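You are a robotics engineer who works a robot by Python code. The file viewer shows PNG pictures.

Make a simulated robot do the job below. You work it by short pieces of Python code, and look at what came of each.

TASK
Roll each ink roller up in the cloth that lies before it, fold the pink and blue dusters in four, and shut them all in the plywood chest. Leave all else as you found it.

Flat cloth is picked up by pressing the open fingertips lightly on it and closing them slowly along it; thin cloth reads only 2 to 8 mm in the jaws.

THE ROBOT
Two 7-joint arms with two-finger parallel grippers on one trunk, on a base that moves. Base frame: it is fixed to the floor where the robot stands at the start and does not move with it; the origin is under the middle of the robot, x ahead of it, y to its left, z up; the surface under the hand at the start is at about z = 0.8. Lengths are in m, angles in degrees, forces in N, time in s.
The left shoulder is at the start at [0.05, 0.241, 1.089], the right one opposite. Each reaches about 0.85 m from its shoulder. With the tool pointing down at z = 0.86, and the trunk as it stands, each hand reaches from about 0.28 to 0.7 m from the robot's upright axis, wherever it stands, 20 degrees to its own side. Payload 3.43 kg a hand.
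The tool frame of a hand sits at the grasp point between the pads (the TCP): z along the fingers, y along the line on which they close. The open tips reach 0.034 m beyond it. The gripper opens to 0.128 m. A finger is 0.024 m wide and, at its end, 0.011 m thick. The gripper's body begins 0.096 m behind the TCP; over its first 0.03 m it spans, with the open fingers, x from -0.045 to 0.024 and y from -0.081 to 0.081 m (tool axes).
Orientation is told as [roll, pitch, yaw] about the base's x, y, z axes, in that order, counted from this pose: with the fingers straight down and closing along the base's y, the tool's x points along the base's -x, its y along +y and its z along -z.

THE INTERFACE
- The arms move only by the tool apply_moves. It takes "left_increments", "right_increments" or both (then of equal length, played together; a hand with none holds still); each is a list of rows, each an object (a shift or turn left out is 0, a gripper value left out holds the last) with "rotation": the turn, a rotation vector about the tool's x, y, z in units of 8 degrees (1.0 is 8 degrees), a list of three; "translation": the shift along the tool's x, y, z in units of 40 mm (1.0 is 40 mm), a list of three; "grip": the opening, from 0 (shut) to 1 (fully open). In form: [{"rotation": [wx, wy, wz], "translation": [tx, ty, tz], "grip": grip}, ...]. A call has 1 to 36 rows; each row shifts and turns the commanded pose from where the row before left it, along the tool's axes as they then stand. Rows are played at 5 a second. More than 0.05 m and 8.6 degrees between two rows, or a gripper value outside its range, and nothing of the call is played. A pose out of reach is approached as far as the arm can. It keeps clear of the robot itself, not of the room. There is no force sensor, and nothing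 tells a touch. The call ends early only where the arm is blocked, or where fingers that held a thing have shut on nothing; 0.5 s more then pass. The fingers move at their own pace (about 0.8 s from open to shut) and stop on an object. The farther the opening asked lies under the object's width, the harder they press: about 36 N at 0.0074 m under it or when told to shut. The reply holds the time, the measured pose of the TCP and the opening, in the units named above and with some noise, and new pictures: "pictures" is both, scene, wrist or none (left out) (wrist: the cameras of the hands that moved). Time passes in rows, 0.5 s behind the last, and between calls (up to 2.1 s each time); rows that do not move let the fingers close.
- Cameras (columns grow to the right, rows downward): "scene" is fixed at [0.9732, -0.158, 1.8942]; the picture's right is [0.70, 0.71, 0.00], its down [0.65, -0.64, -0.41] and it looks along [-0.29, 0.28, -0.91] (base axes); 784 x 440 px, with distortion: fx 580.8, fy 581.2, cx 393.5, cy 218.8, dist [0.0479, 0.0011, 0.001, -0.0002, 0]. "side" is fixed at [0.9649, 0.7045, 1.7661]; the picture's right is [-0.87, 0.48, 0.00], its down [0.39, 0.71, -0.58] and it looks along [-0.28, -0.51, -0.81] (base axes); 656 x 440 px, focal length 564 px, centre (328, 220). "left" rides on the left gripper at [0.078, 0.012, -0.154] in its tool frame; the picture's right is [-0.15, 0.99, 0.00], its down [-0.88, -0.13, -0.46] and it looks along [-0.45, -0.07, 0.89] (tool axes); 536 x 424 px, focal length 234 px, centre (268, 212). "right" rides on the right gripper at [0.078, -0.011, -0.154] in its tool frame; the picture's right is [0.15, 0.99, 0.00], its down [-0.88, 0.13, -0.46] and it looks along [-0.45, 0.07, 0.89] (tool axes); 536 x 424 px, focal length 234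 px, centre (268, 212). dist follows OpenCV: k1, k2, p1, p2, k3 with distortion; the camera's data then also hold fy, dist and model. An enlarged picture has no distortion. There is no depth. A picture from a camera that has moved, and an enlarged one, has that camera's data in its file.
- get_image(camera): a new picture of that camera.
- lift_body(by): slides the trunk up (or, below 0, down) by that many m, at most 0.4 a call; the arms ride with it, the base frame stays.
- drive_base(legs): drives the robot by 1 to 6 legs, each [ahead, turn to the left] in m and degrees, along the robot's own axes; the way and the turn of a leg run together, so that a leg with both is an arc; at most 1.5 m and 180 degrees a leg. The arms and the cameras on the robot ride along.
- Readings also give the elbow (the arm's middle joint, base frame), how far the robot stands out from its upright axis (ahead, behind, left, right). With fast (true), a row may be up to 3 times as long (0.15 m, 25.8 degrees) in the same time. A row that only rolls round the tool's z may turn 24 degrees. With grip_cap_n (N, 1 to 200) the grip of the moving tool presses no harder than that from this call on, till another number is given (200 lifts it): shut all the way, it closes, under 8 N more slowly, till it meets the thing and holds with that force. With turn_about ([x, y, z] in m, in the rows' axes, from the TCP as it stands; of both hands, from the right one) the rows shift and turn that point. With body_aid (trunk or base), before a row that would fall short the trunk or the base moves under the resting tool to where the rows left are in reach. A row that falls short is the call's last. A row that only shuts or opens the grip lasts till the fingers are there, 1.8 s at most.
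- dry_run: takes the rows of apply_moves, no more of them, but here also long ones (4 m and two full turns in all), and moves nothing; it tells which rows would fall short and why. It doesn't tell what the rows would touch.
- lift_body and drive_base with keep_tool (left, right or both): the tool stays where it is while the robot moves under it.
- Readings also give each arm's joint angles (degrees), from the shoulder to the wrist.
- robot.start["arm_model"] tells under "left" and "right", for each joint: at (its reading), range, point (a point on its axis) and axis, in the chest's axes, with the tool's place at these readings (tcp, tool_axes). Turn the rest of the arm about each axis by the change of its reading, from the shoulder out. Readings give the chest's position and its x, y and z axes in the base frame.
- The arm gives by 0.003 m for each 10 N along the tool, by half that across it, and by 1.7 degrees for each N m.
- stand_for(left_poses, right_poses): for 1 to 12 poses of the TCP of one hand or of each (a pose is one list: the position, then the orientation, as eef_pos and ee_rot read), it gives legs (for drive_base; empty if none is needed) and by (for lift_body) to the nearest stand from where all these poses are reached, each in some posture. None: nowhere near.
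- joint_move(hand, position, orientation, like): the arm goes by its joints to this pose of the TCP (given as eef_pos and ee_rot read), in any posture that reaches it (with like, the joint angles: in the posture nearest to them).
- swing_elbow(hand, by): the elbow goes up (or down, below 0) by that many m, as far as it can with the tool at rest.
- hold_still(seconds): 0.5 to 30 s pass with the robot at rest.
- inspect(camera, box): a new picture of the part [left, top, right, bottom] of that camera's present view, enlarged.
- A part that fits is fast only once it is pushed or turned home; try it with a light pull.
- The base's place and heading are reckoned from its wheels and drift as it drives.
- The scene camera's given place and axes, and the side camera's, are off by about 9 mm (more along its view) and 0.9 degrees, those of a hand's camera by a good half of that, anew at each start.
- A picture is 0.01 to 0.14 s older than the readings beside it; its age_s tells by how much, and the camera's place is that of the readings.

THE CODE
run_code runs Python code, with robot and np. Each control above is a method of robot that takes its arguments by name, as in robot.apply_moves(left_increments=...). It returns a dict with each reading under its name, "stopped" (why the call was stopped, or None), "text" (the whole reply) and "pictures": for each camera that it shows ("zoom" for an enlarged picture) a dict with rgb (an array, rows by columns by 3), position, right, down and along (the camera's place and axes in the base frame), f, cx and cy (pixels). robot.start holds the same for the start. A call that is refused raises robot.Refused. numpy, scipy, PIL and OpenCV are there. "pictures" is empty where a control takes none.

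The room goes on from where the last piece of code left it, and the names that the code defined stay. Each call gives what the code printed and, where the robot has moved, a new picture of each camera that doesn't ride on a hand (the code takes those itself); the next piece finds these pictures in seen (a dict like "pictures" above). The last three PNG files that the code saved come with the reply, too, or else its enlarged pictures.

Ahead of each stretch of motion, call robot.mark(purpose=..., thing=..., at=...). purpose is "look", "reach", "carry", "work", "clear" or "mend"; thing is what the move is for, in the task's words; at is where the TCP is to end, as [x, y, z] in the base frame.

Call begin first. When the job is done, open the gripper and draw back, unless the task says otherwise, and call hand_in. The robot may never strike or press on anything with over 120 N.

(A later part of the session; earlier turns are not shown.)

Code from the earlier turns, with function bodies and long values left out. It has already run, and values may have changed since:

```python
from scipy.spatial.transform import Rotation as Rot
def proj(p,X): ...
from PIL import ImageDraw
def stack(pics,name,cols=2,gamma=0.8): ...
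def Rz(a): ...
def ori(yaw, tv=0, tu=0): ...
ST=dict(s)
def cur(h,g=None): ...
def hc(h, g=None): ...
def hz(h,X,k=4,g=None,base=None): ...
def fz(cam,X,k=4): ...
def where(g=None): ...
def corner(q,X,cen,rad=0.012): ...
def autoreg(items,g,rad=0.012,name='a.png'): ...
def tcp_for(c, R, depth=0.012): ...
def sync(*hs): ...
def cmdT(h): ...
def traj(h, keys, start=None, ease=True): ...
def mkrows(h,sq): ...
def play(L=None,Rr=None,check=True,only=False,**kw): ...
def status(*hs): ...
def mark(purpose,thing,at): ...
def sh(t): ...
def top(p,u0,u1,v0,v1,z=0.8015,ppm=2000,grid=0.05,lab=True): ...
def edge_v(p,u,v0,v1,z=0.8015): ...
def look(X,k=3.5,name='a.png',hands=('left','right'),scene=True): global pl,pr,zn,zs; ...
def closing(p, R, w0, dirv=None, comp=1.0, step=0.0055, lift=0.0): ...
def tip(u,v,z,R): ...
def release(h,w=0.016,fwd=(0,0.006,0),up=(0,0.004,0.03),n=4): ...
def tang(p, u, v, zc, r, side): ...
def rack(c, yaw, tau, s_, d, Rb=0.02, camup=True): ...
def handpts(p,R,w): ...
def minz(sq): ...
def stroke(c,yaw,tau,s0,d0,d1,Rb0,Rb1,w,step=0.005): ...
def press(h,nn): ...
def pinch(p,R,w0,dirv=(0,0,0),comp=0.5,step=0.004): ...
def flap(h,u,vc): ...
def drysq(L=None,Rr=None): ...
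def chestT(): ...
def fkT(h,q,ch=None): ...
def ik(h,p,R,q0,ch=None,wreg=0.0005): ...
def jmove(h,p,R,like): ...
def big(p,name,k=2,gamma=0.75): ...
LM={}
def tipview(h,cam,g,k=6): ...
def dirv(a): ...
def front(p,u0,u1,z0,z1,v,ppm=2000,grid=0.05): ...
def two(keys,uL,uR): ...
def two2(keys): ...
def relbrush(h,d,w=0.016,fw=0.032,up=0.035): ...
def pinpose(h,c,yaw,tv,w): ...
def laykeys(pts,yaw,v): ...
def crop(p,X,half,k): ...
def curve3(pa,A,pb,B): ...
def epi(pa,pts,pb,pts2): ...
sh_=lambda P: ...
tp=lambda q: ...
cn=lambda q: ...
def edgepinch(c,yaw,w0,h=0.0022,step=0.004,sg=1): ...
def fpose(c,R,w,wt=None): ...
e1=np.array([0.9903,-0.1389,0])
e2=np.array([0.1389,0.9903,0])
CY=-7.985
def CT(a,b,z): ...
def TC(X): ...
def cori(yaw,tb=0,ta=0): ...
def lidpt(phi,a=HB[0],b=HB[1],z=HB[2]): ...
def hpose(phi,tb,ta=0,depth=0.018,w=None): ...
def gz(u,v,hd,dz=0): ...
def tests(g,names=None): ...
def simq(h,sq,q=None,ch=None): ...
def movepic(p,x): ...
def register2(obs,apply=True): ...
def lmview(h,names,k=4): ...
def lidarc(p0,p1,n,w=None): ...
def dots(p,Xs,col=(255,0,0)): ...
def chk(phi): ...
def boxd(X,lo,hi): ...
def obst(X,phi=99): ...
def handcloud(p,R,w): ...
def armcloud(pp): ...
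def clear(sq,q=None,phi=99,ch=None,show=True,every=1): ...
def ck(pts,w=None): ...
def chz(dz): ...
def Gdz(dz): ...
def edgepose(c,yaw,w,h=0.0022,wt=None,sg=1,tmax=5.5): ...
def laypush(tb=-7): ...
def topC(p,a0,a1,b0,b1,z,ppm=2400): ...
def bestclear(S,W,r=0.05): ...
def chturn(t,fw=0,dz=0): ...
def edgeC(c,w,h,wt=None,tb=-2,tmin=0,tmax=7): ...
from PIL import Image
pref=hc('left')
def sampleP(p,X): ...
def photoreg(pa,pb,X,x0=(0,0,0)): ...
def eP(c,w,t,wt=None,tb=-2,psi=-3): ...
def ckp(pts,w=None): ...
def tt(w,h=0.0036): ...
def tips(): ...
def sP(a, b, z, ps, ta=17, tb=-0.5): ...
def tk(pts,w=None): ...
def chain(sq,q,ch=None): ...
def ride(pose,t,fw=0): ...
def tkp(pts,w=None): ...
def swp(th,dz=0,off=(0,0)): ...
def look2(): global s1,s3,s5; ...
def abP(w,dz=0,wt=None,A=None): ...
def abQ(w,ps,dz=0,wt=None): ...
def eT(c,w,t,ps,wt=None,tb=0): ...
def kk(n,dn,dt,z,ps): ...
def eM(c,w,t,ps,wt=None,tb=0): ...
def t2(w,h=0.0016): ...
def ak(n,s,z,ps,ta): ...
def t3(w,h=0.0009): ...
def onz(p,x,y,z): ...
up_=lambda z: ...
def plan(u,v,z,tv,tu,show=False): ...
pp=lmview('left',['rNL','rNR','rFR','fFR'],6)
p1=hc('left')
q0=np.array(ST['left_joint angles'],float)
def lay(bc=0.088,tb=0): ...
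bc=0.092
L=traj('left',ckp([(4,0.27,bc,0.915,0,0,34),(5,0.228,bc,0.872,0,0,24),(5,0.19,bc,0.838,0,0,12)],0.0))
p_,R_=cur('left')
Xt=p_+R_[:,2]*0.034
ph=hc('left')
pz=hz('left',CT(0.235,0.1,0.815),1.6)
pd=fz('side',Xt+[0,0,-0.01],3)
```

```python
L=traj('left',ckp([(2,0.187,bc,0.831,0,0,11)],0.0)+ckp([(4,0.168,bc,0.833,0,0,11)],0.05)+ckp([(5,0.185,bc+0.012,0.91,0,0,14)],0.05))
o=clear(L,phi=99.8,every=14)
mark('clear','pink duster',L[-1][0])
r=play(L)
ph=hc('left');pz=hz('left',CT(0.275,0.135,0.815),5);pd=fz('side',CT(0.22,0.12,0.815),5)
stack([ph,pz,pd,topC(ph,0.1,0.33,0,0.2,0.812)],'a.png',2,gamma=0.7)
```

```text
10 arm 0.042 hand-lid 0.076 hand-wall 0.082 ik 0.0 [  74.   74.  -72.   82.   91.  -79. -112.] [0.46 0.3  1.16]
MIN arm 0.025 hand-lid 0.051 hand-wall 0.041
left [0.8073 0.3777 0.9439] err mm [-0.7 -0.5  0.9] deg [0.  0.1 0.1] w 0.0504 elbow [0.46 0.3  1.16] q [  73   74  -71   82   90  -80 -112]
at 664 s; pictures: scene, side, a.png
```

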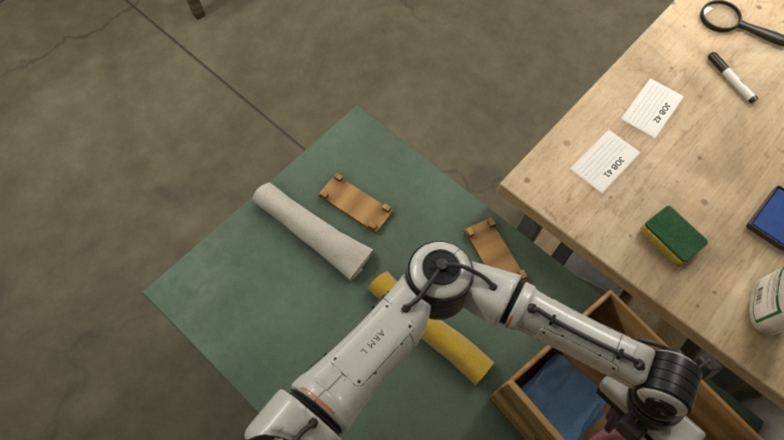

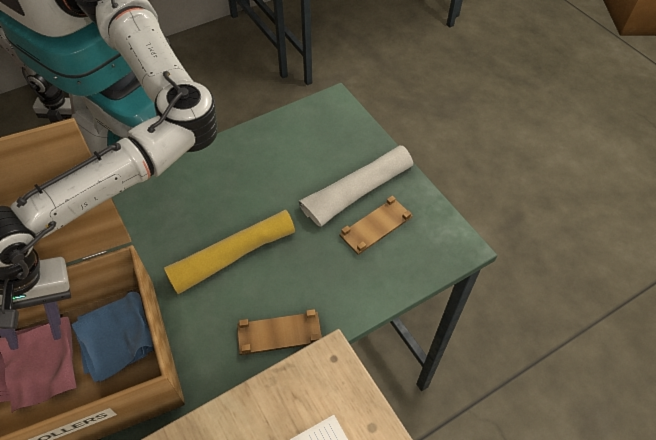

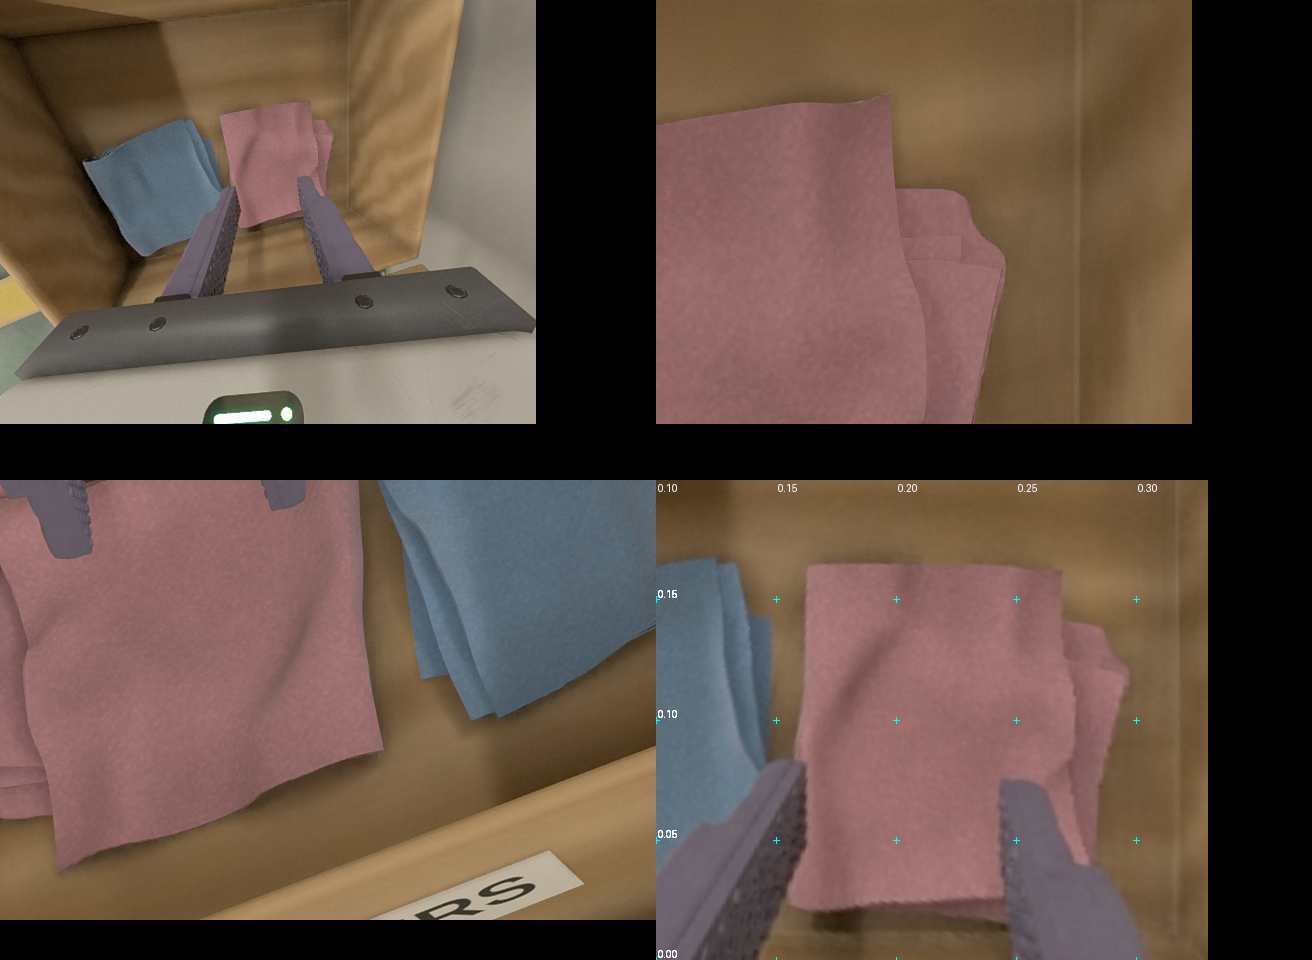

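```python
q0=np.array(ST['left_joint angles'],float)
pk1=ph
for nm,px,z in [('#4',(890-656,95),0.811),('#3',(1001-656,268),0.8135),('#2',(961-656,236),0.812),('L1 edge',(900-656,189),0.81),('L1 ear',(962-656,194),0.811),('L4 edge b.12',(912-656,270),0.814),('L4 far edge',(790-656,104),0.812)]:
    print(nm,TC(onz(pz,*px,z)).round(4))
for yaw in (0,20,-20):
  for ta in (5,10,14,18,22):
    R=cori(yaw,0,ta);Rm=cori((yaw-90)/2,0,16)
    L=traj('left',[(8,tip(*CT(0.21,0.125,0.91),Rm),Rm,0.03),(8,tip(*CT(0.258,0.15,0.86),R),R,0.03),(4,tip(*CT(0.258,0.15,0.812),R),R,0.03),(3,tip(*CT(0.268,0.115,0.825),R),R,0.03)])
    o=clear(L,phi=99.8,show=False)
    print(yaw,ta,'arm %.3f lid %.3f wall %.3f ik %.1f'%(min(x[0] for x in o),min(x[1] for x in o),min(x[2] for x in o),max(x[3] for x in o)),'at pinch arm %.3f'%o[-4][0],o[-4][4].round(),o[-4][5].round(2))
```

```text
#4 [0.2698 0.1619 0.811 ]
#3 [0.2955 0.1182 0.8135]
#2 [0.2858 0.1276 0.812 ]
L1 edge [0.2713 0.1409 0.81  ]
L1 ear [0.2869 0.1371 0.811 ]
L4 edge b.12 [0.2715 0.1223 0.814 ]
L4 far edge [0.2451 0.1639 0.812 ]
0 5 arm -0.053 lid 0.040 wall 0.019 ik 0.0 at pinch arm -0.048 [ 74.  43. -75.  35.  83. -79. -38.] [0.62 0.25 1.12]
0 10 arm -0.035 lid 0.039 wall 0.018 ik 0.0 at pinch arm -0.035 [ 71.  49. -73.  44.  86. -75. -36.] [0.59 0.27 1.12]
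0 14 arm -0.017 lid 0.038 wall 0.018 ik 0.0 at pinch arm -0.017 [ 69.  53. -72.  49.  88. -71. -36.] [0.57 0.27 1.12]
0 18 arm -0.003 lid 0.038 wall 0.018 ik 0.0 at pinch arm -0.003 [ 67.  56. -71.  53.  91. -67. -36.] [0.55 0.28 1.12]
0 22 arm 0.009 lid 0.038 wall 0.018 ik 0.0 at pinch arm 0.009 [ 64.  59. -71.  56.  94. -62. -37.] [0.54 0.28 1.12]
20 5 arm -0.053 lid 0.036 wall 0.016 ik 0.0 at pinch arm -0.048 [ 74.  43. -74.  35.  83. -79. -18.] [0.62 0.25 1.12]
20 10 arm -0.036 lid 0.036 wall 0.015 ik 0.0 at pinch arm -0.036 [ 71.  49. -73.  44.  86. -75. -16.] [0.59 0.27 1.12]
20 14 arm -0.017 lid 0.036 wall 0.014 ik 0.0 at pinch arm -0.017 [ 69.  53. -72.  49.  88. -71. -16.] [0.57 0.27 1.12]
20 18 arm -0.003 lid 0.035 wall 0.014 ik 0.0 at pinch arm -0.003 [ 67.  56. -71.  53.  91. -67. -16.] [0.55 0.28 1.12]
20 22 arm 0.009 lid 0.035 wall 0.013 ik 0.0 at pinch arm 0.009 [ 64.  59. -71.  56.  94. -62. -17.] [0.54 0.28 1.12]
-20 5 arm -0.053 lid 0.036 wall 0.016 ik 0.0 at pinch arm -0.048 [ 74.  43. -75.  35.  83. -79. -58.] [0.62 0.25 1.12]
-20 10 arm -0.035 lid 0.036 wall 0.016 ik 0.0 at pinch arm -0.035 [ 71.  49. -73.  44.  86. -75. -56.] [0.59 0.27 1.12]
-20 14 arm -0.017 lid 0.035 wall 0.015 ik 0.0 at pinch arm -0.017 [ 69.  53. -72.  49.  88. -71. -56.] [0.57 0.27 1.12]
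-20 18 arm -0.003 lid 0.035 wall 0.014 ik 0.0 at pinch arm -0.003 [ 67.  56. -71.  53.  91. -67. -56.] [0.55 0.28 1.12]
-20 22 arm 0.009 lid 0.034 wall 0.014 ik 0.0 at pinch arm 0.009 [ 64.  59. -70.  56.  94. -62. -57.] [0.54 0.28 1.12]
at 664 s; pictures: none, as the robot has not moved
```

```python
def RL(yaw,lean,t=0): return Rz(CY+yaw)@ori(0,0,lean)@Rot.from_rotvec([t,0,0],degrees=True).as_matrix()
R=RL(8,23,3);print('axes in chest frame\n',np.round(Rz(-CY)@R,3))
def eL(c,w,yaw,lean,t,fin,wt=None):
    # lowest (camera-side) edge of finger fin (+1/-1) at c
    R=RL(yaw,lean,t);return np.array(c)-R@np.array([0.012,fin*(w/2+0.0055),0.034]),R,(w if wt is None else wt)
for yaw in (0,8,15):
  for lean in (21,23,25):
    Rm=cori(-42,0,18)
    ks=[(8,tip(*CT(0.215,0.125,0.905),Rm),Rm,0.035),(8,*eL(CT(0.26,0.139,0.845),0.025,yaw,lean,0,-1)),(4,*eL(CT(0.26,0.139,0.81),0.025,yaw,lean,0,-1)),(3,*eL(CT(0.264,0.118,0.815),0.003,yaw,lean,0,-1)),(3,*eL(CT(0.264,0.135,0.812),0.04,yaw,lean,0,1))]
    L=traj('left',ks);o=clear(L,phi=99.8,show=False)
    print(yaw,lean,'arm %.3f lid %.3f wall %.3f ik %.1f'%(min(x[0] for x in o),min(x[1] for x in o),min(x[2] for x in o),max(x[3] for x in o)),o[-7][4].round(),o[-7][5].round(2),'rot %.1f'%(max(Rot.from_matrix(a[1].T@b[1]).magnitude() for a,b in zip(L,L[1:]))*57.3))
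```

```text
axes in chest frame
 [[-0.912 -0.119  0.394]
 [-0.128  0.992  0.002]
 [-0.391 -0.048 -0.919]]
0 21 arm -0.008 lid 0.033 wall 0.011 ik 0.0 [ 67.  55. -71.  50.  93. -65. -39.] [0.56 0.28 1.11] rot 7.2
0 23 arm -0.001 lid 0.033 wall 0.011 ik 0.0 [ 66.  56. -70.  51.  95. -63. -40.] [0.55 0.28 1.11] rot 7.2
0 25 arm 0.006 lid 0.032 wall 0.011 ik 0.0 [ 64.  58. -70.  53.  97. -61. -41.] [0.54 0.28 1.11] rot 7.2
8 21 arm 0.000 lid 0.025 wall 0.011 ik 0.0 [ 66.  57. -72.  55.  90. -62. -27.] [0.55 0.28 1.12] rot 8.2
8 23 arm 0.006 lid 0.024 wall 0.011 ik 0.0 [ 65.  59. -71.  57.  91. -60. -27.] [0.54 0.28 1.12] rot 8.3
8 25 arm 0.010 lid 0.023 wall 0.010 ik 0.0 [ 64.  60. -71.  59.  93. -57. -28.] [0.53 0.28 1.12] rot 8.3
15 21 arm -0.002 lid 0.020 wall 0.007 ik 0.0 [ 66.  59. -72.  59.  87. -61. -16.] [0.54 0.28 1.12] rot 9.3
15 23 arm 0.002 lid 0.018 wall 0.006 ik 0.0 [ 65.  60. -72.  61.  88. -58. -16.] [0.53 0.28 1.12] rot 9.4
15 25 arm 0.006 lid 0.017 wall 0.005 ik 0.0 [ 63.  62. -72.  63.  88. -55. -16.] [0.52 0.29 1.12] rot 9.4
at 664 s; pictures: none, as the robot has not moved
```

```python
pd=fz('side',[0.452,0.321,0.825],4);pdR=fz('side',[0.585,0.321,0.82],6);pdL=fz('side',[0.30,0.32,0.82],6);ps=fz('scene',[0.57,0.321,0.82],6)
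stack([pd,pdR,pdL,top(pd,0.28,0.62,0.24,0.42,z=0.823,ppm=1900)],'a.png',2,gamma=0.8)
q0=np.array(ST['left_joint angles'],float)
def gp(X,R,d=0.010,w=None): return np.array(X)+R[:,2]*(d-0.034),R,w   # TCP for a roller axis point X, tips d past the axis
for b_ in (0.21,):
  for tb in (6,10,14):
    for ta in (6,12,18):
        R=cori(0,tb,ta);Rm=cori(-45,tb/2,14)
        L=traj('left',[(8,tip(*CT(0.17,0.13,0.95),Rm),Rm,0.045),(8,*gp(CT(0.16,b_,0.93),R,w=0.045)),(4,*gp(CT(0.16,b_,0.831),R,w=0.045))])
        o=clear(L,phi=99.8,show=False)[-1];hcl=handcloud(*L[-1])
        print(b_,tb,ta,'arm %.3f lid %.3f wall %.3f ik %.1f'%o[:4],o[4].round(),'low %.4f'%hcl[:,2].min())
```

```text
0.21 6 6 arm 0.020 lid 0.120 wall 0.001 ik 0.0 [ 69.  60. -72.  49.  82. -74. -40.] low 0.8164
0.21 6 12 arm 0.041 lid 0.120 wall 0.001 ik 0.0 [ 66.  65. -72.  54.  87. -68. -41.] low 0.8154
0.21 6 18 arm 0.058 lid 0.119 wall 0.001 ik 0.0 [ 63.  69. -71.  58.  93. -62. -43.] low 0.8145
0.21 10 6 arm 0.028 lid 0.110 wall 0.004 ik 0.0 [ 68.  63. -73.  57.  78. -71. -34.] low 0.8142
0.21 10 12 arm 0.046 lid 0.109 wall 0.004 ik 0.0 [ 65.  67. -73.  61.  83. -65. -34.] low 0.8132
0.21 10 18 arm 0.060 lid 0.108 wall 0.004 ik 0.0 [ 63.  71. -73.  64.  89. -58. -36.] low 0.8124
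0.21 14 6 arm 0.031 lid 0.099 wall 0.004 ik 0.0 [ 66.  65. -74.  63.  74. -69. -28.] low 0.8120
0.21 14 12 arm 0.046 lid 0.099 wall 0.004 ik 0.0 [ 64.  69. -74.  67.  78. -62. -28.] low 0.8111
0.21 14 18 arm 0.056 lid 0.098 wall 0.004 ik 0.0 [ 62.  73. -74.  70.  84. -54. -29.] low 0.8104
at 664 s; pictures: a.png
```

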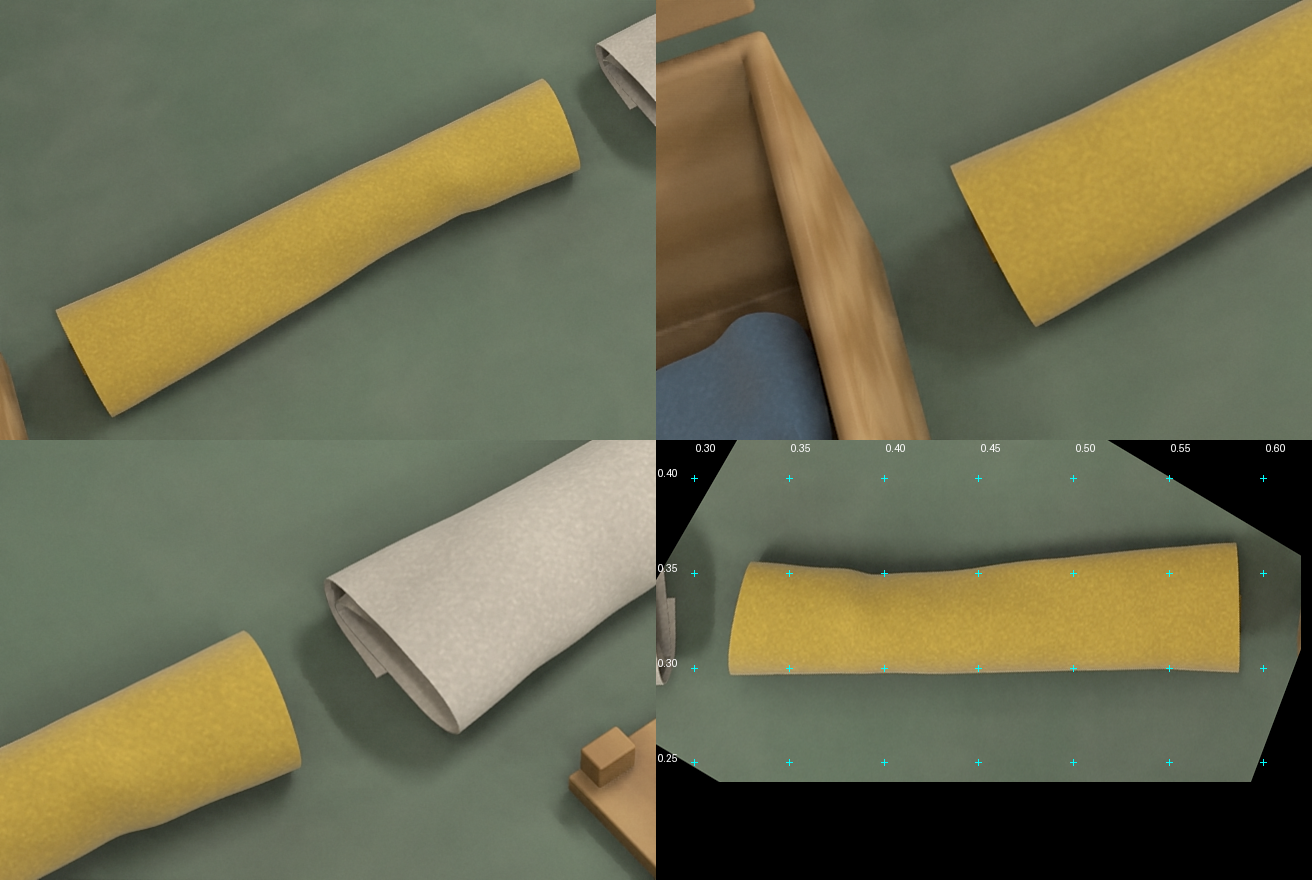

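```python
RY=ori(1.5,-3,10)
def tk(n,X,R,w=None): return (n,tip(*X,R),R,w)
keys=[tk(4,CT(0.16,0.115,0.975),cori(-76,0,14),0.055),tk(7,(0.585,0.375,0.985),ori(-42,0,12),0.07),tk(7,(0.457,0.325,0.885),RY,0.078)]
L=traj('left',keys);Q,e,m,EL=chain(L,q0);print(e,m.round());o=clear(L,phi=99.8,every=2)
print('rot %.1f'%(max(Rot.from_matrix(a[1].T@b[1]).magnitude() for a,b in zip(L,L[1:]))*57.3),'step %.3f'%max(np.linalg.norm(a[0]-b[0]) for a,b in zip(L,L[1:])))
L2=traj('left',[tk(4,(0.457,0.325,0.811),RY,0.078)],start=L[-1]);print(chain(L2,Q[-1])[0][-1].round())
play(L,only=True)
```

```text
1.1981968891309242e-05 [91. 12. 53. 29. 60. 26. 62.]
1 arm 0.050 hand-lid 0.087 hand-wall 0.085 ik 0.0 [  76.   75.  -69.   82.   91.  -84. -108.] [0.46 0.3  1.17]
3 arm 0.059 hand-lid 0.095 hand-wall 0.091 ik 0.0 [  79.   77.  -67.   82.   92.  -89. -100.] [0.45 0.3  1.18]
5 arm 0.068 hand-lid 0.079 hand-wall 0.078 ik 0.0 [ 79.  84. -67.  88.  94. -89. -90.] [0.41 0.29 1.18]
7 arm 0.083 hand-lid 0.058 hand-wall 0.041 ik 0.0 [ 78.  97. -69.  98.  98. -87. -81.] [0.35 0.27 1.2 ]
9 arm 0.100 hand-lid 0.058 hand-wall 0.056 ik 0.0 [ 79. 110. -71. 104. 101. -86. -73.] [0.29 0.24 1.21]
11 arm 0.116 hand-lid 0.079 hand-wall 0.065 ik 0.0 [ 79. 118. -73. 108. 103. -85. -65.] [0.26 0.21 1.22]
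13 arm 0.132 hand-lid 0.099 hand-wall 0.089 ik 0.0 [ 79. 126. -80. 112. 104. -80. -56.] [0.23 0.17 1.22]
15 arm 0.153 hand-lid 0.122 hand-wall 0.132 ik 0.0 [ 79. 132. -89. 115. 103. -74. -47.] [0.21 0.15 1.22]
17 arm 0.168 hand-lid 0.138 hand-wall 0.150 ik 0.0 [ 79. 135. -94. 115. 102. -70. -43.] [0.2  0.13 1.22]
MIN arm 0.045 hand-lid 0.057 hand-wall 0.041
rot 7.7 step 0.037
[  81.  131. -109.  112.   96.  -59.  -43.]
DRY 18 every row is in reach
at 664 s; pictures: scene, side
```

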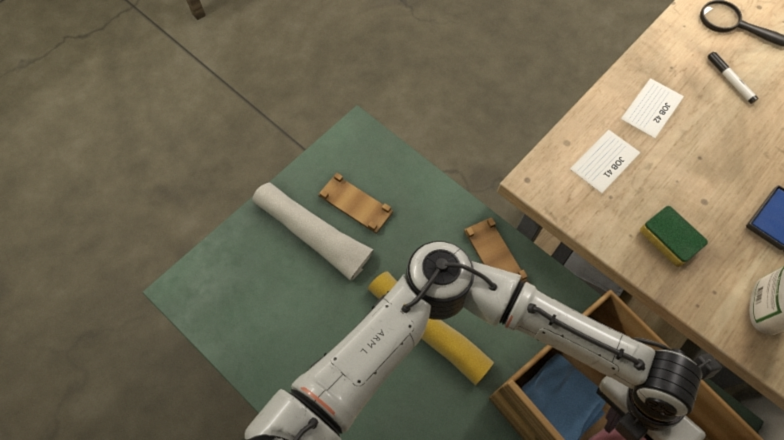

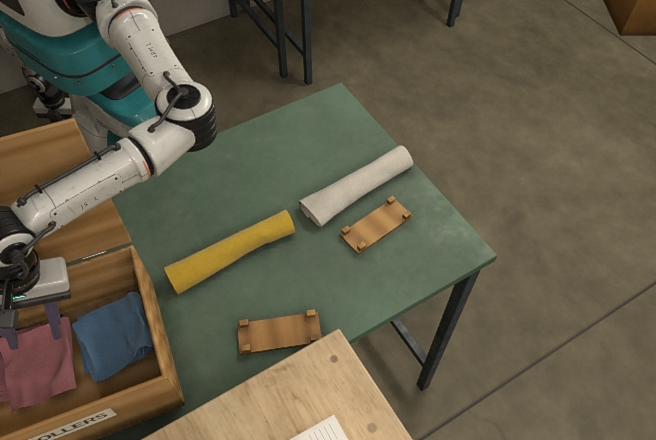

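```python
YW,LN=5,27
Rm=cori(-43,0,21)
ks=[(8,tip(*CT(0.215,0.122,0.90),Rm),Rm,0.038),(8,*eL(CT(0.258,0.1335,0.828),0.031,YW,LN,3,-1))]
L=traj('left',ks);o=clear(L,phi=99.8,every=2)
print('rot %.1f'%(max(Rot.from_matrix(a[1].T@b[1]).magnitude() for a,b in zip(L,L[1:]))*57.3))
L2=traj('left',[(3,*eL(CT(0.258,0.1335,0.809),0.031,YW,LN,3,-1)),(3,*eL(CT(0.258,0.1335,0.809),0.003,YW,LN,5.5,-1)),(3,*eL(CT(0.258,0.112,0.816),0.003,YW,LN,0,-1)),(3,*eL(CT(0.258,0.127,0.812),0.04,YW,LN,0,1))],start=L[-1])
o2=clear(L2,o[-1][4],phi=99.8,every=3)
hcl=handcloud(*L2[2]);Y_=np.array([TC(x) for x in hcl]);print('camera low',Y_[Y_[:,0]<0.13][:,2].min().round(3),'a min',Y_[:,0].min().round(3))
play(L+L2,only=True)
```

```text
1 arm 0.043 hand-lid 0.077 hand-wall 0.079 ik 0.0 [  73.   74.  -70.   81.   91.  -78. -105.] [0.47 0.3  1.16]
3 arm 0.045 hand-lid 0.076 hand-wall 0.076 ik 0.0 [ 72.  74. -70.  80.  92. -76. -95.] [0.47 0.3  1.16]
5 arm 0.046 hand-lid 0.066 hand-wall 0.075 ik 0.0 [ 71.  73. -70.  78.  93. -74. -82.] [0.47 0.3  1.16]
7 arm 0.046 hand-lid 0.060 hand-wall 0.077 ik 0.0 [ 71.  73. -70.  77.  94. -71. -70.] [0.47 0.3  1.15]
9 arm 0.044 hand-lid 0.062 hand-wall 0.069 ik 0.0 [ 69.  70. -70.  72.  95. -69. -60.] [0.48 0.29 1.15]
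11 arm 0.037 hand-lid 0.069 hand-wall 0.054 ik 0.0 [ 68.  67. -70.  66.  97. -65. -50.] [0.5  0.29 1.14]
13 arm 0.027 hand-lid 0.077 hand-wall 0.023 ik 0.0 [ 66.  63. -70.  60.  99. -62. -41.] [0.52 0.29 1.13]
15 arm 0.018 hand-lid 0.078 hand-wall 0.013 ik 0.0 [ 65.  61. -70.  56. 100. -60. -37.] [0.53 0.29 1.12]
MIN arm 0.018 hand-lid 0.060 hand-wall 0.013
rot 7.3
2 arm 0.014 hand-lid 0.078 hand-wall 0.010 ik 0.0 [ 63.  60. -70.  54. 100. -58. -38.] [0.53 0.28 1.11]
5 arm 0.014 hand-lid 0.071 hand-wall 0.017 ik 0.0 [ 63.  60. -70.  55. 102. -60. -39.] [0.53 0.28 1.11]
8 arm 0.020 hand-lid 0.035 hand-wall 0.022 ik 0.0 [ 62.  66. -73.  72.  92. -53. -23.] [0.5  0.29 1.12]
11 arm 0.014 hand-lid 0.018 hand-wall 0.005 ik 0.0 [ 62.  67. -74.  76.  90. -52. -19.] [0.5  0.29 1.12]
MIN arm 0.014 hand-lid 0.018 hand-wall 0.005
camera low 0.917 a min 0.079
DRY 28 every row is in reach
at 664 s; pictures: scene, side
```

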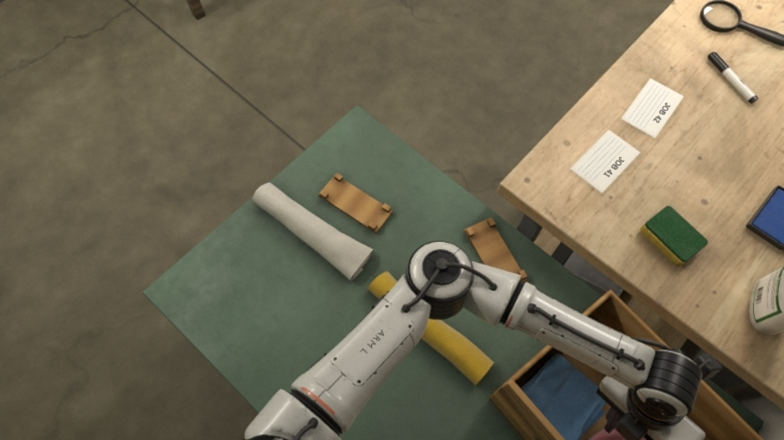

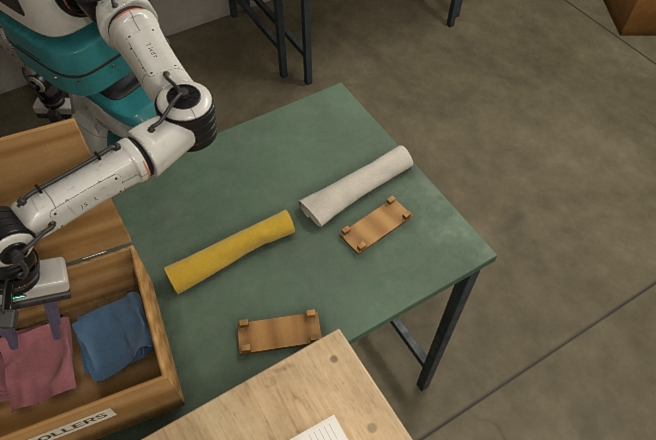

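```python
mark('mend','pink duster',L[-1][0])
r=play(L)
def fingdots(p):
    im=Image.fromarray(p['rgb']);d=ImageDraw.Draw(im);p_,R_=cur('left');w=ST['left_width']
    for sg in(-1,1):
        for y in(0,0.011):
            X=p_+R_@[0.012,sg*(w/2+y),0.034];c=proj(p,X)[0];d.ellipse([c[0]-1,c[1]-1,c[0]+1,c[1]+1],fill='yellow')
            X[2]=0.81;c=proj(p,X)[0];d.ellipse([c[0]-1,c[1]-1,c[0]+1,c[1]+1],fill='cyan')
    return dict(rgb=np.array(im))
ph=hc('left');pz=hz('left',CT(0.262,0.145,0.812),4);pd=fz('side',CT(0.2,0.15,0.84),3);pa=fz('side',[0.6,0.28,1.12],3)
stack([ph,fingdots(pz),pd,pa],'a.png',2,gamma=0.7)
stack([topC(pz,0.2,0.33,0.08,0.2,0.811,4000)],'b.png',1,gamma=0.7)
```

```text
left [0.8892 0.4191 0.8629] err mm [-0.3  0.   0.2] deg [0.1 0.1 0. ] w 0.0324 elbow [0.53 0.29 1.12] q [ 66  61 -71  56 100 -60 -36]
at 667 s; pictures: scene, side, a.png, b.png
```

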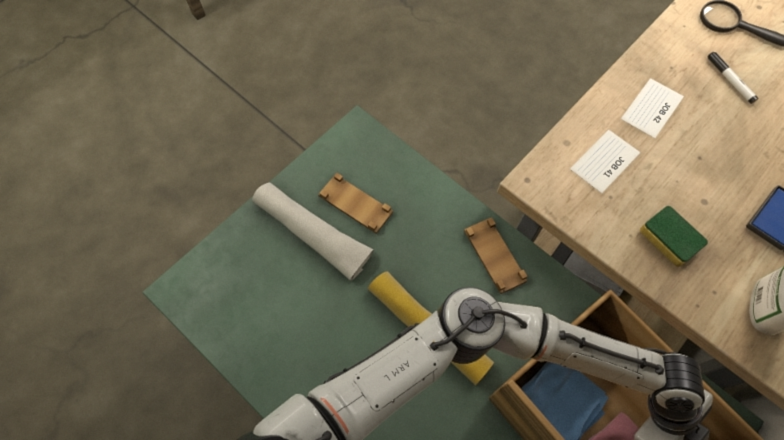

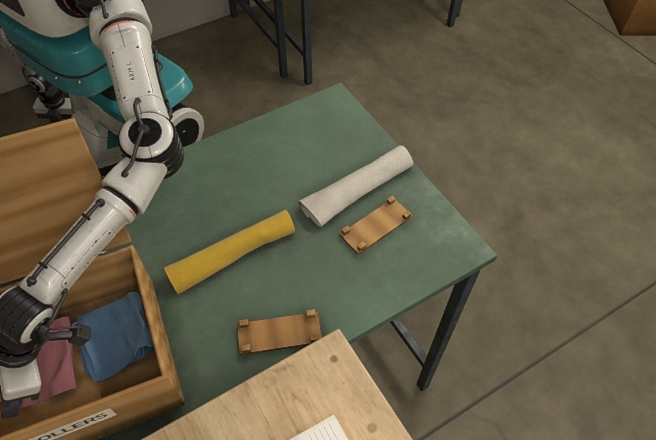

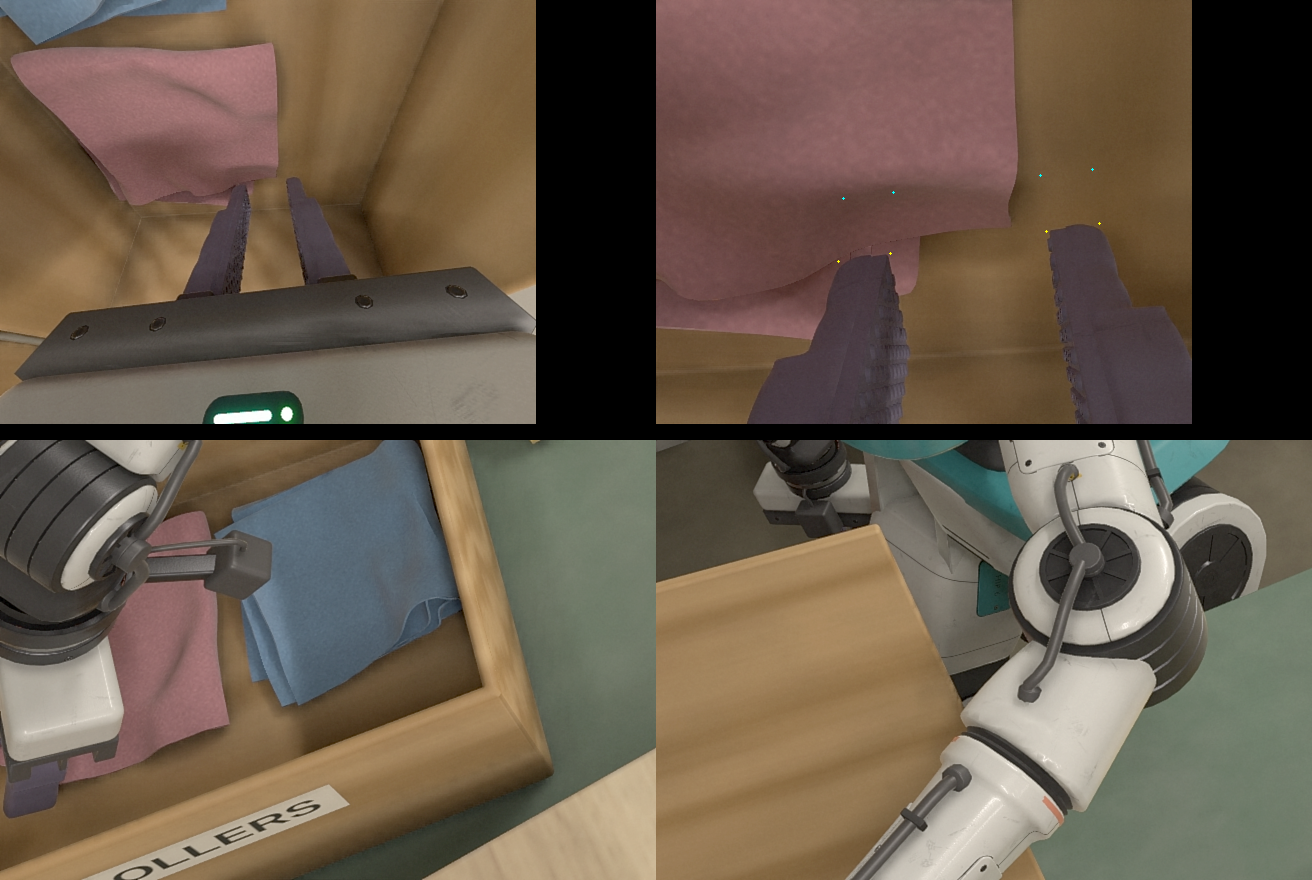

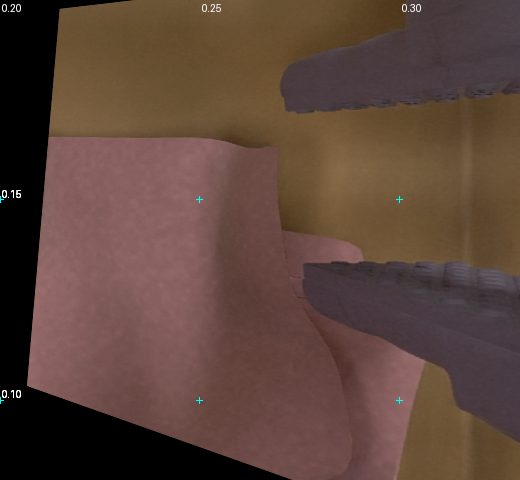

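```python
cp=CT(0.257,0.135,0.809)
L=traj('left',[(3,*eL(cp+[0,0,0.004],0.031,YW,LN,3,-1)),(2,*eL(cp,0.031,YW,LN,3,-1))])
r=play(L)
pz=hz('left',CT(0.262,0.15,0.812),4);pd=fz('side',CT(0.25,0.16,0.82),6)
stack([fingdots(pz),pd],'a.png',2,gamma=0.7)
```

```text
left [0.8884 0.4212 0.8461] err mm [-0.3  0.5  2.4] deg [ 0.1 -0.   0. ] w 0.0324 elbow [0.53 0.28 1.11] q [ 64  60 -71  54 101 -59 -39]
at 668 s; pictures: scene, side, a.png
```

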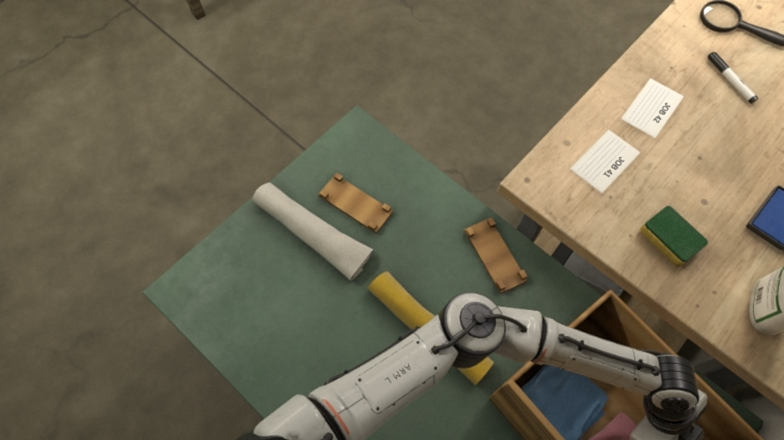

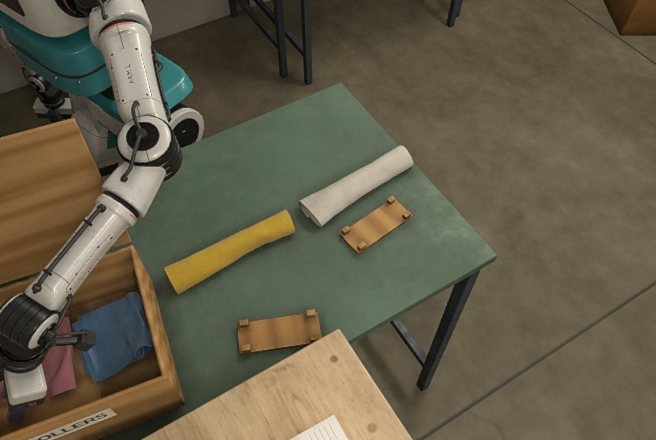

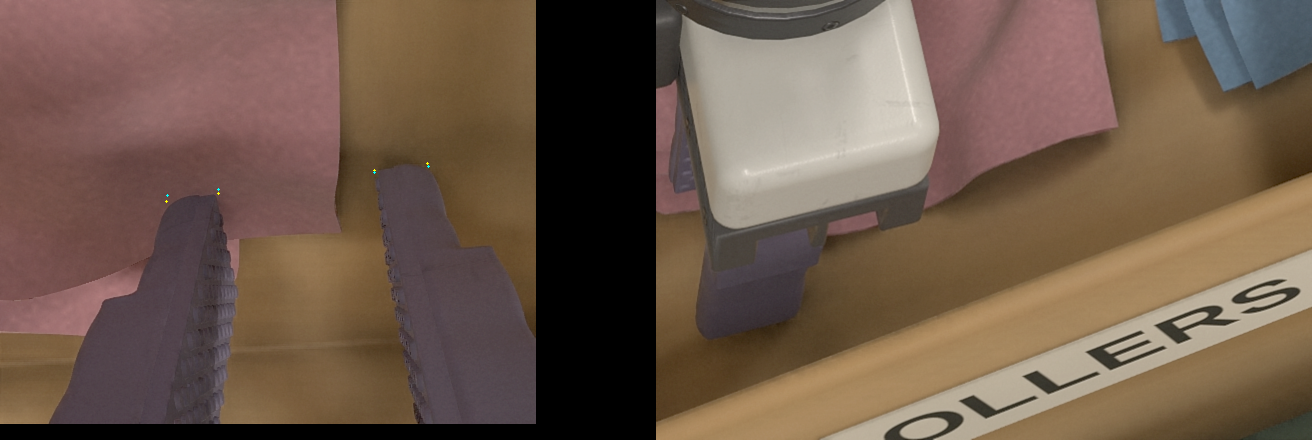

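```python
tw=lambda w:min(5.0,np.degrees(np.arctan(0.0016/((w+0.011)*np.cos(np.radians(LN))))))
ws=[0.031,0.027,0.023,0.019,0.015,0.012]
L=[eL(cp,ws[i],YW,LN,tw(ws[i]),-1,wt=ws[i+1]) for i in range(len(ws)-1)]
L+=[eL(cp,0.012,YW,LN,tw(0.012),-1,wt=0.0),eL(cp,0.006,YW,LN,5,-1,wt=0.0)]+[eL(cp,0.003,YW,LN,5,-1,wt=0.0)]*2
r=play(L)
ph=hc('left');pz=hz('left',CT(0.258,0.14,0.812),3);pd=fz('side',CT(0.25,0.16,0.82),6)
stack([ph,pz,pd],'a.png',2,gamma=0.7)
```

```text
left [0.888  0.4086 0.8464] err mm [0.1 0.7 2.3] deg [ 0.4 -0.1 -0. ] w 0.0024 elbow [0.53 0.28 1.12] q [ 64  61 -73  56 103 -58 -38]
at 670 s; pictures: scene, side, a.png
```

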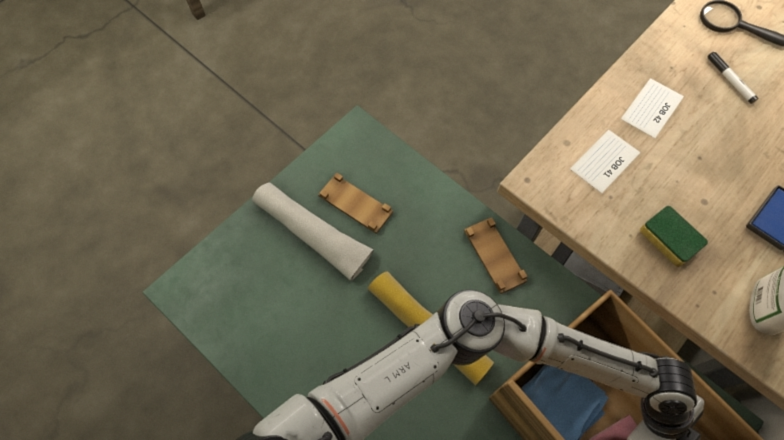

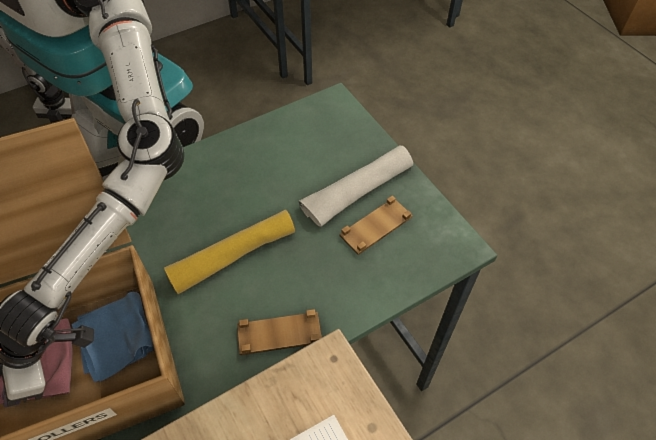

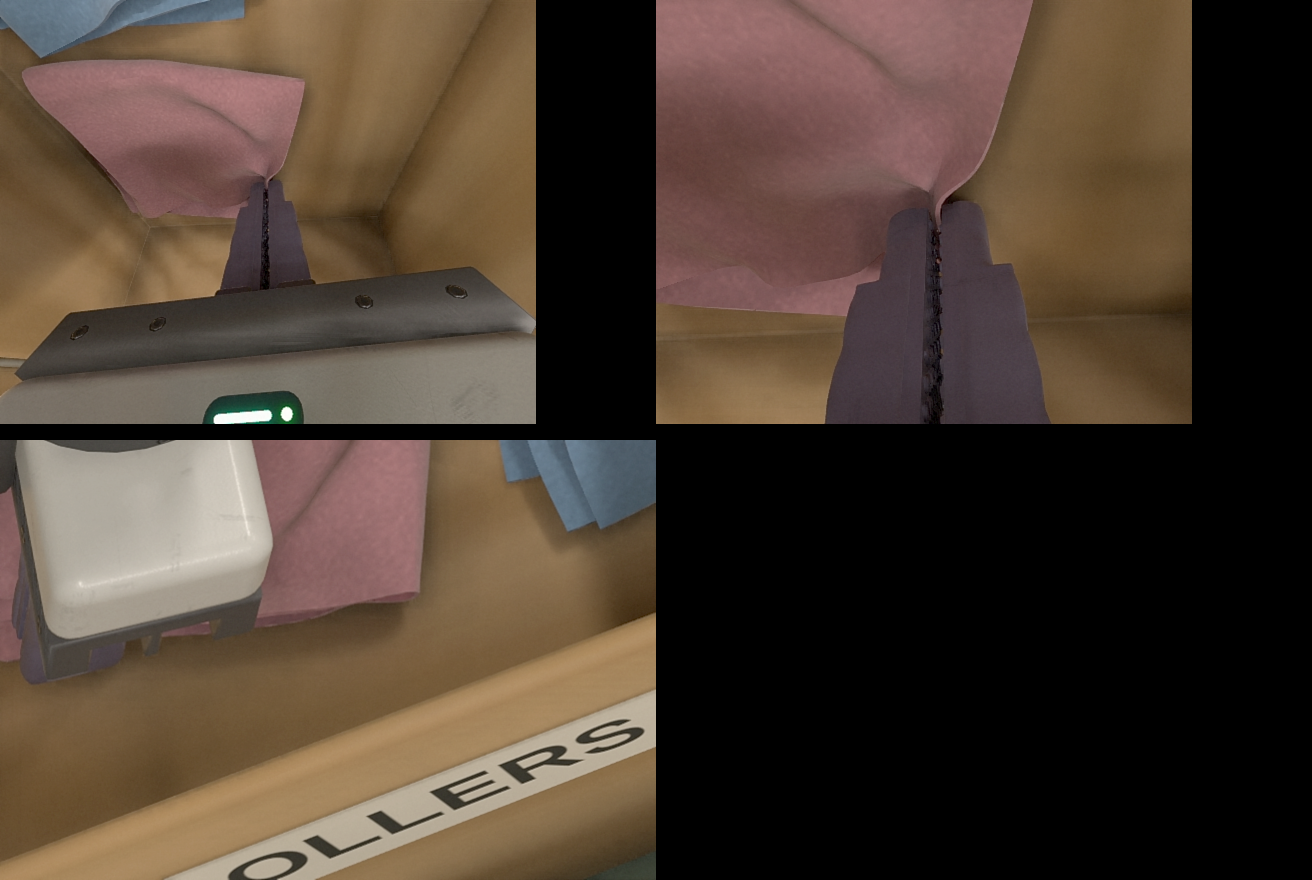

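```python
c2=CT(0.259,0.112,0.8165)
L=traj('left',[(2,*eL(CT(0.257,0.133,0.821),0.003,YW,LN,5,-1,wt=0.0)),(3,*eL(CT(0.259,0.113,0.822),0.003,YW,LN,5,-1,wt=0.0)),(2,*eL(c2,0.003,YW,LN,5,-1,wt=0.0))])
o=clear(L,phi=99.8,every=9)
mark('work','pink duster',L[-1][0])
r=play(L)
ph=hc('left');pz=hz('left',CT(0.255,0.11,0.812),2.2);pd=fz('side',CT(0.235,0.14,0.82),5)
stack([ph,pz,pd,topC(ph,0.13,0.33,0,0.18,0.813)],'a.png',2,gamma=0.7)
```

```text
6 arm 0.021 hand-lid 0.048 hand-wall 0.033 ik 0.0 [ 64.  63. -74.  64. 101. -57. -32.] [0.51 0.29 1.12]
MIN arm 0.017 hand-lid 0.048 hand-wall 0.020
left [0.8859 0.3848 0.8527] err mm [-0.7 -0.1  1.1] deg [-0.  -0.3 -0. ] w 0.0024 elbow [0.51 0.29 1.12] q [ 64  64 -73  65 101 -57 -32]
at 672 s; pictures: scene, side, a.png
```

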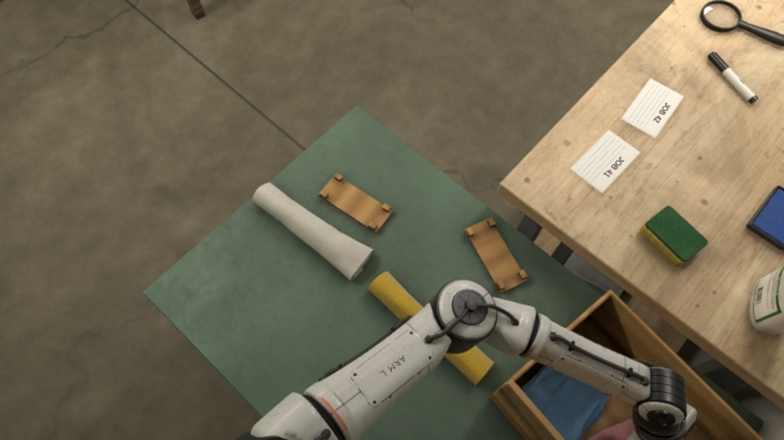

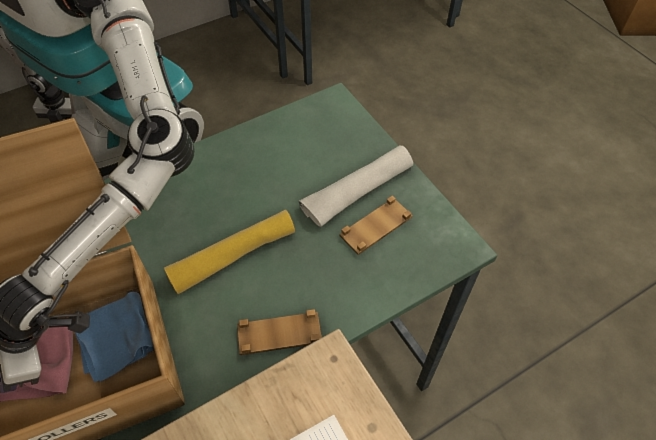

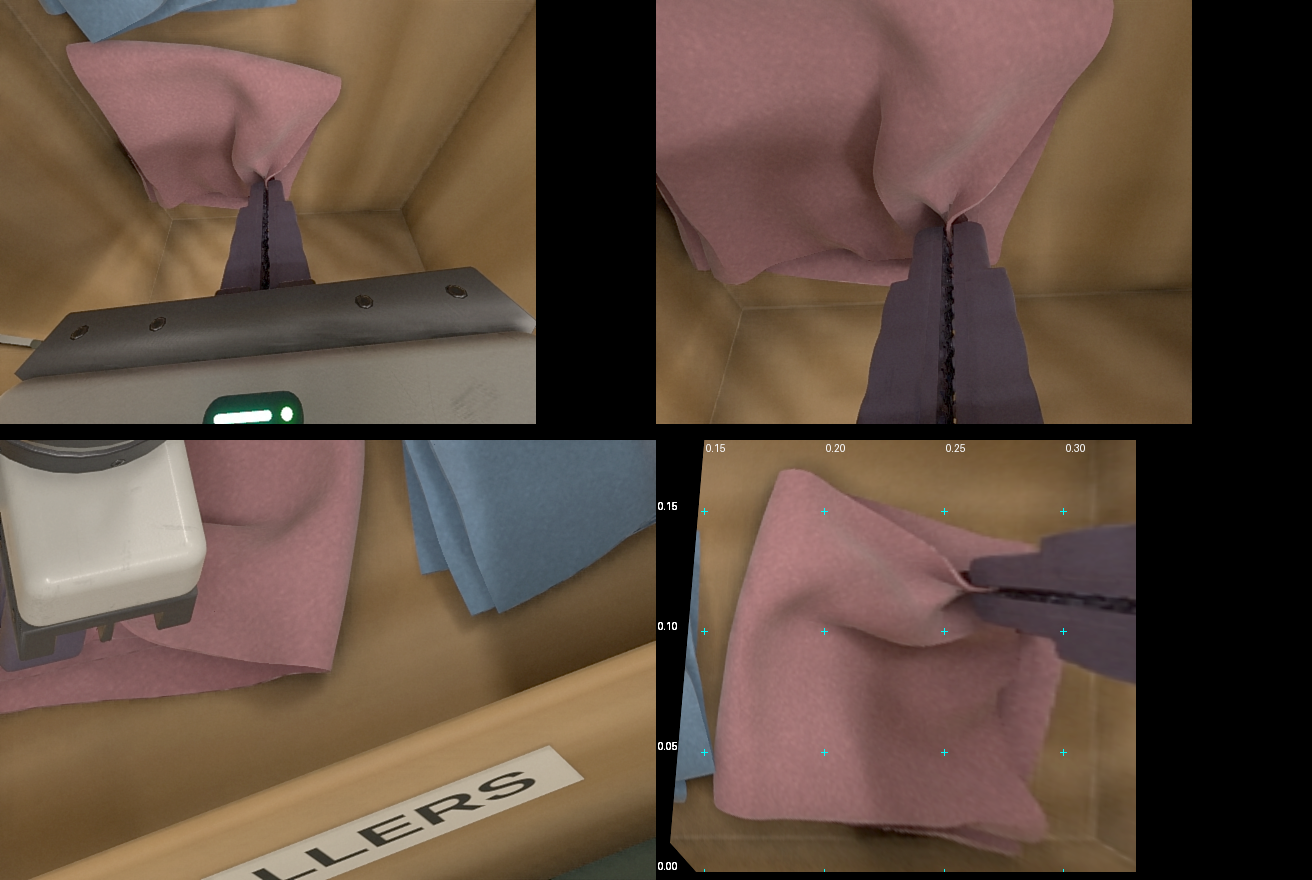

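```python
p_,R_=cmdT('left')[:2];c3=p_+R_@[0.012,0.0015+0.0055,0.034];c3[2]=0.8125
L=[eL(c3+[0,0,0.001],0.003,YW,LN,5,1,wt=0.0),eL(c3,0.003,YW,LN,5,1,wt=0.013),eL(c3,0.013,YW,LN,5,1,wt=0.018),eL(c3,0.018,YW,LN,5,1,wt=0.023),eL(c3,0.023,YW,LN,5,1,wt=0.028),eL(c3,0.028,YW,LN,5,1,wt=0.028)]
L+=traj('left',[(3,*eL(c3+[0,0,0.025],0.028,YW,LN,5,1)),(3,*eL(c3+[0,0,0.07]-0.02*e1+0.008*e2,0.04,YW-4,LN-3,3,1))],start=L[-1])
o=clear(L,phi=99.8,every=12)
mark('clear','pink duster',L[-1][0])
r=play(L)
ph=hc('left');pz=hz('left',CT(0.265,0.12,0.812),3.5);pd=fz('side',CT(0.235,0.14,0.82),5)
stack([ph,pz,pd,topC(ph,0.13,0.33,0,0.18,0.813)],'a.png',2,gamma=0.7)
```

```text
11 arm 0.036 hand-lid 0.047 hand-wall 0.059 ik 0.0 [ 71.  69. -73.  74.  97. -67. -27.] [0.49 0.29 1.15]
MIN arm 0.020 hand-lid 0.035 hand-wall 0.021
left [0.8657 0.3762 0.9203] err mm [-1.2 -0.1  0.7] deg [0.  0.2 0.2] w 0.0398 elbow [0.49 0.29 1.15] q [ 70  69 -71  74  96 -68 -27]
at 675 s; pictures: scene, side, a.png
```

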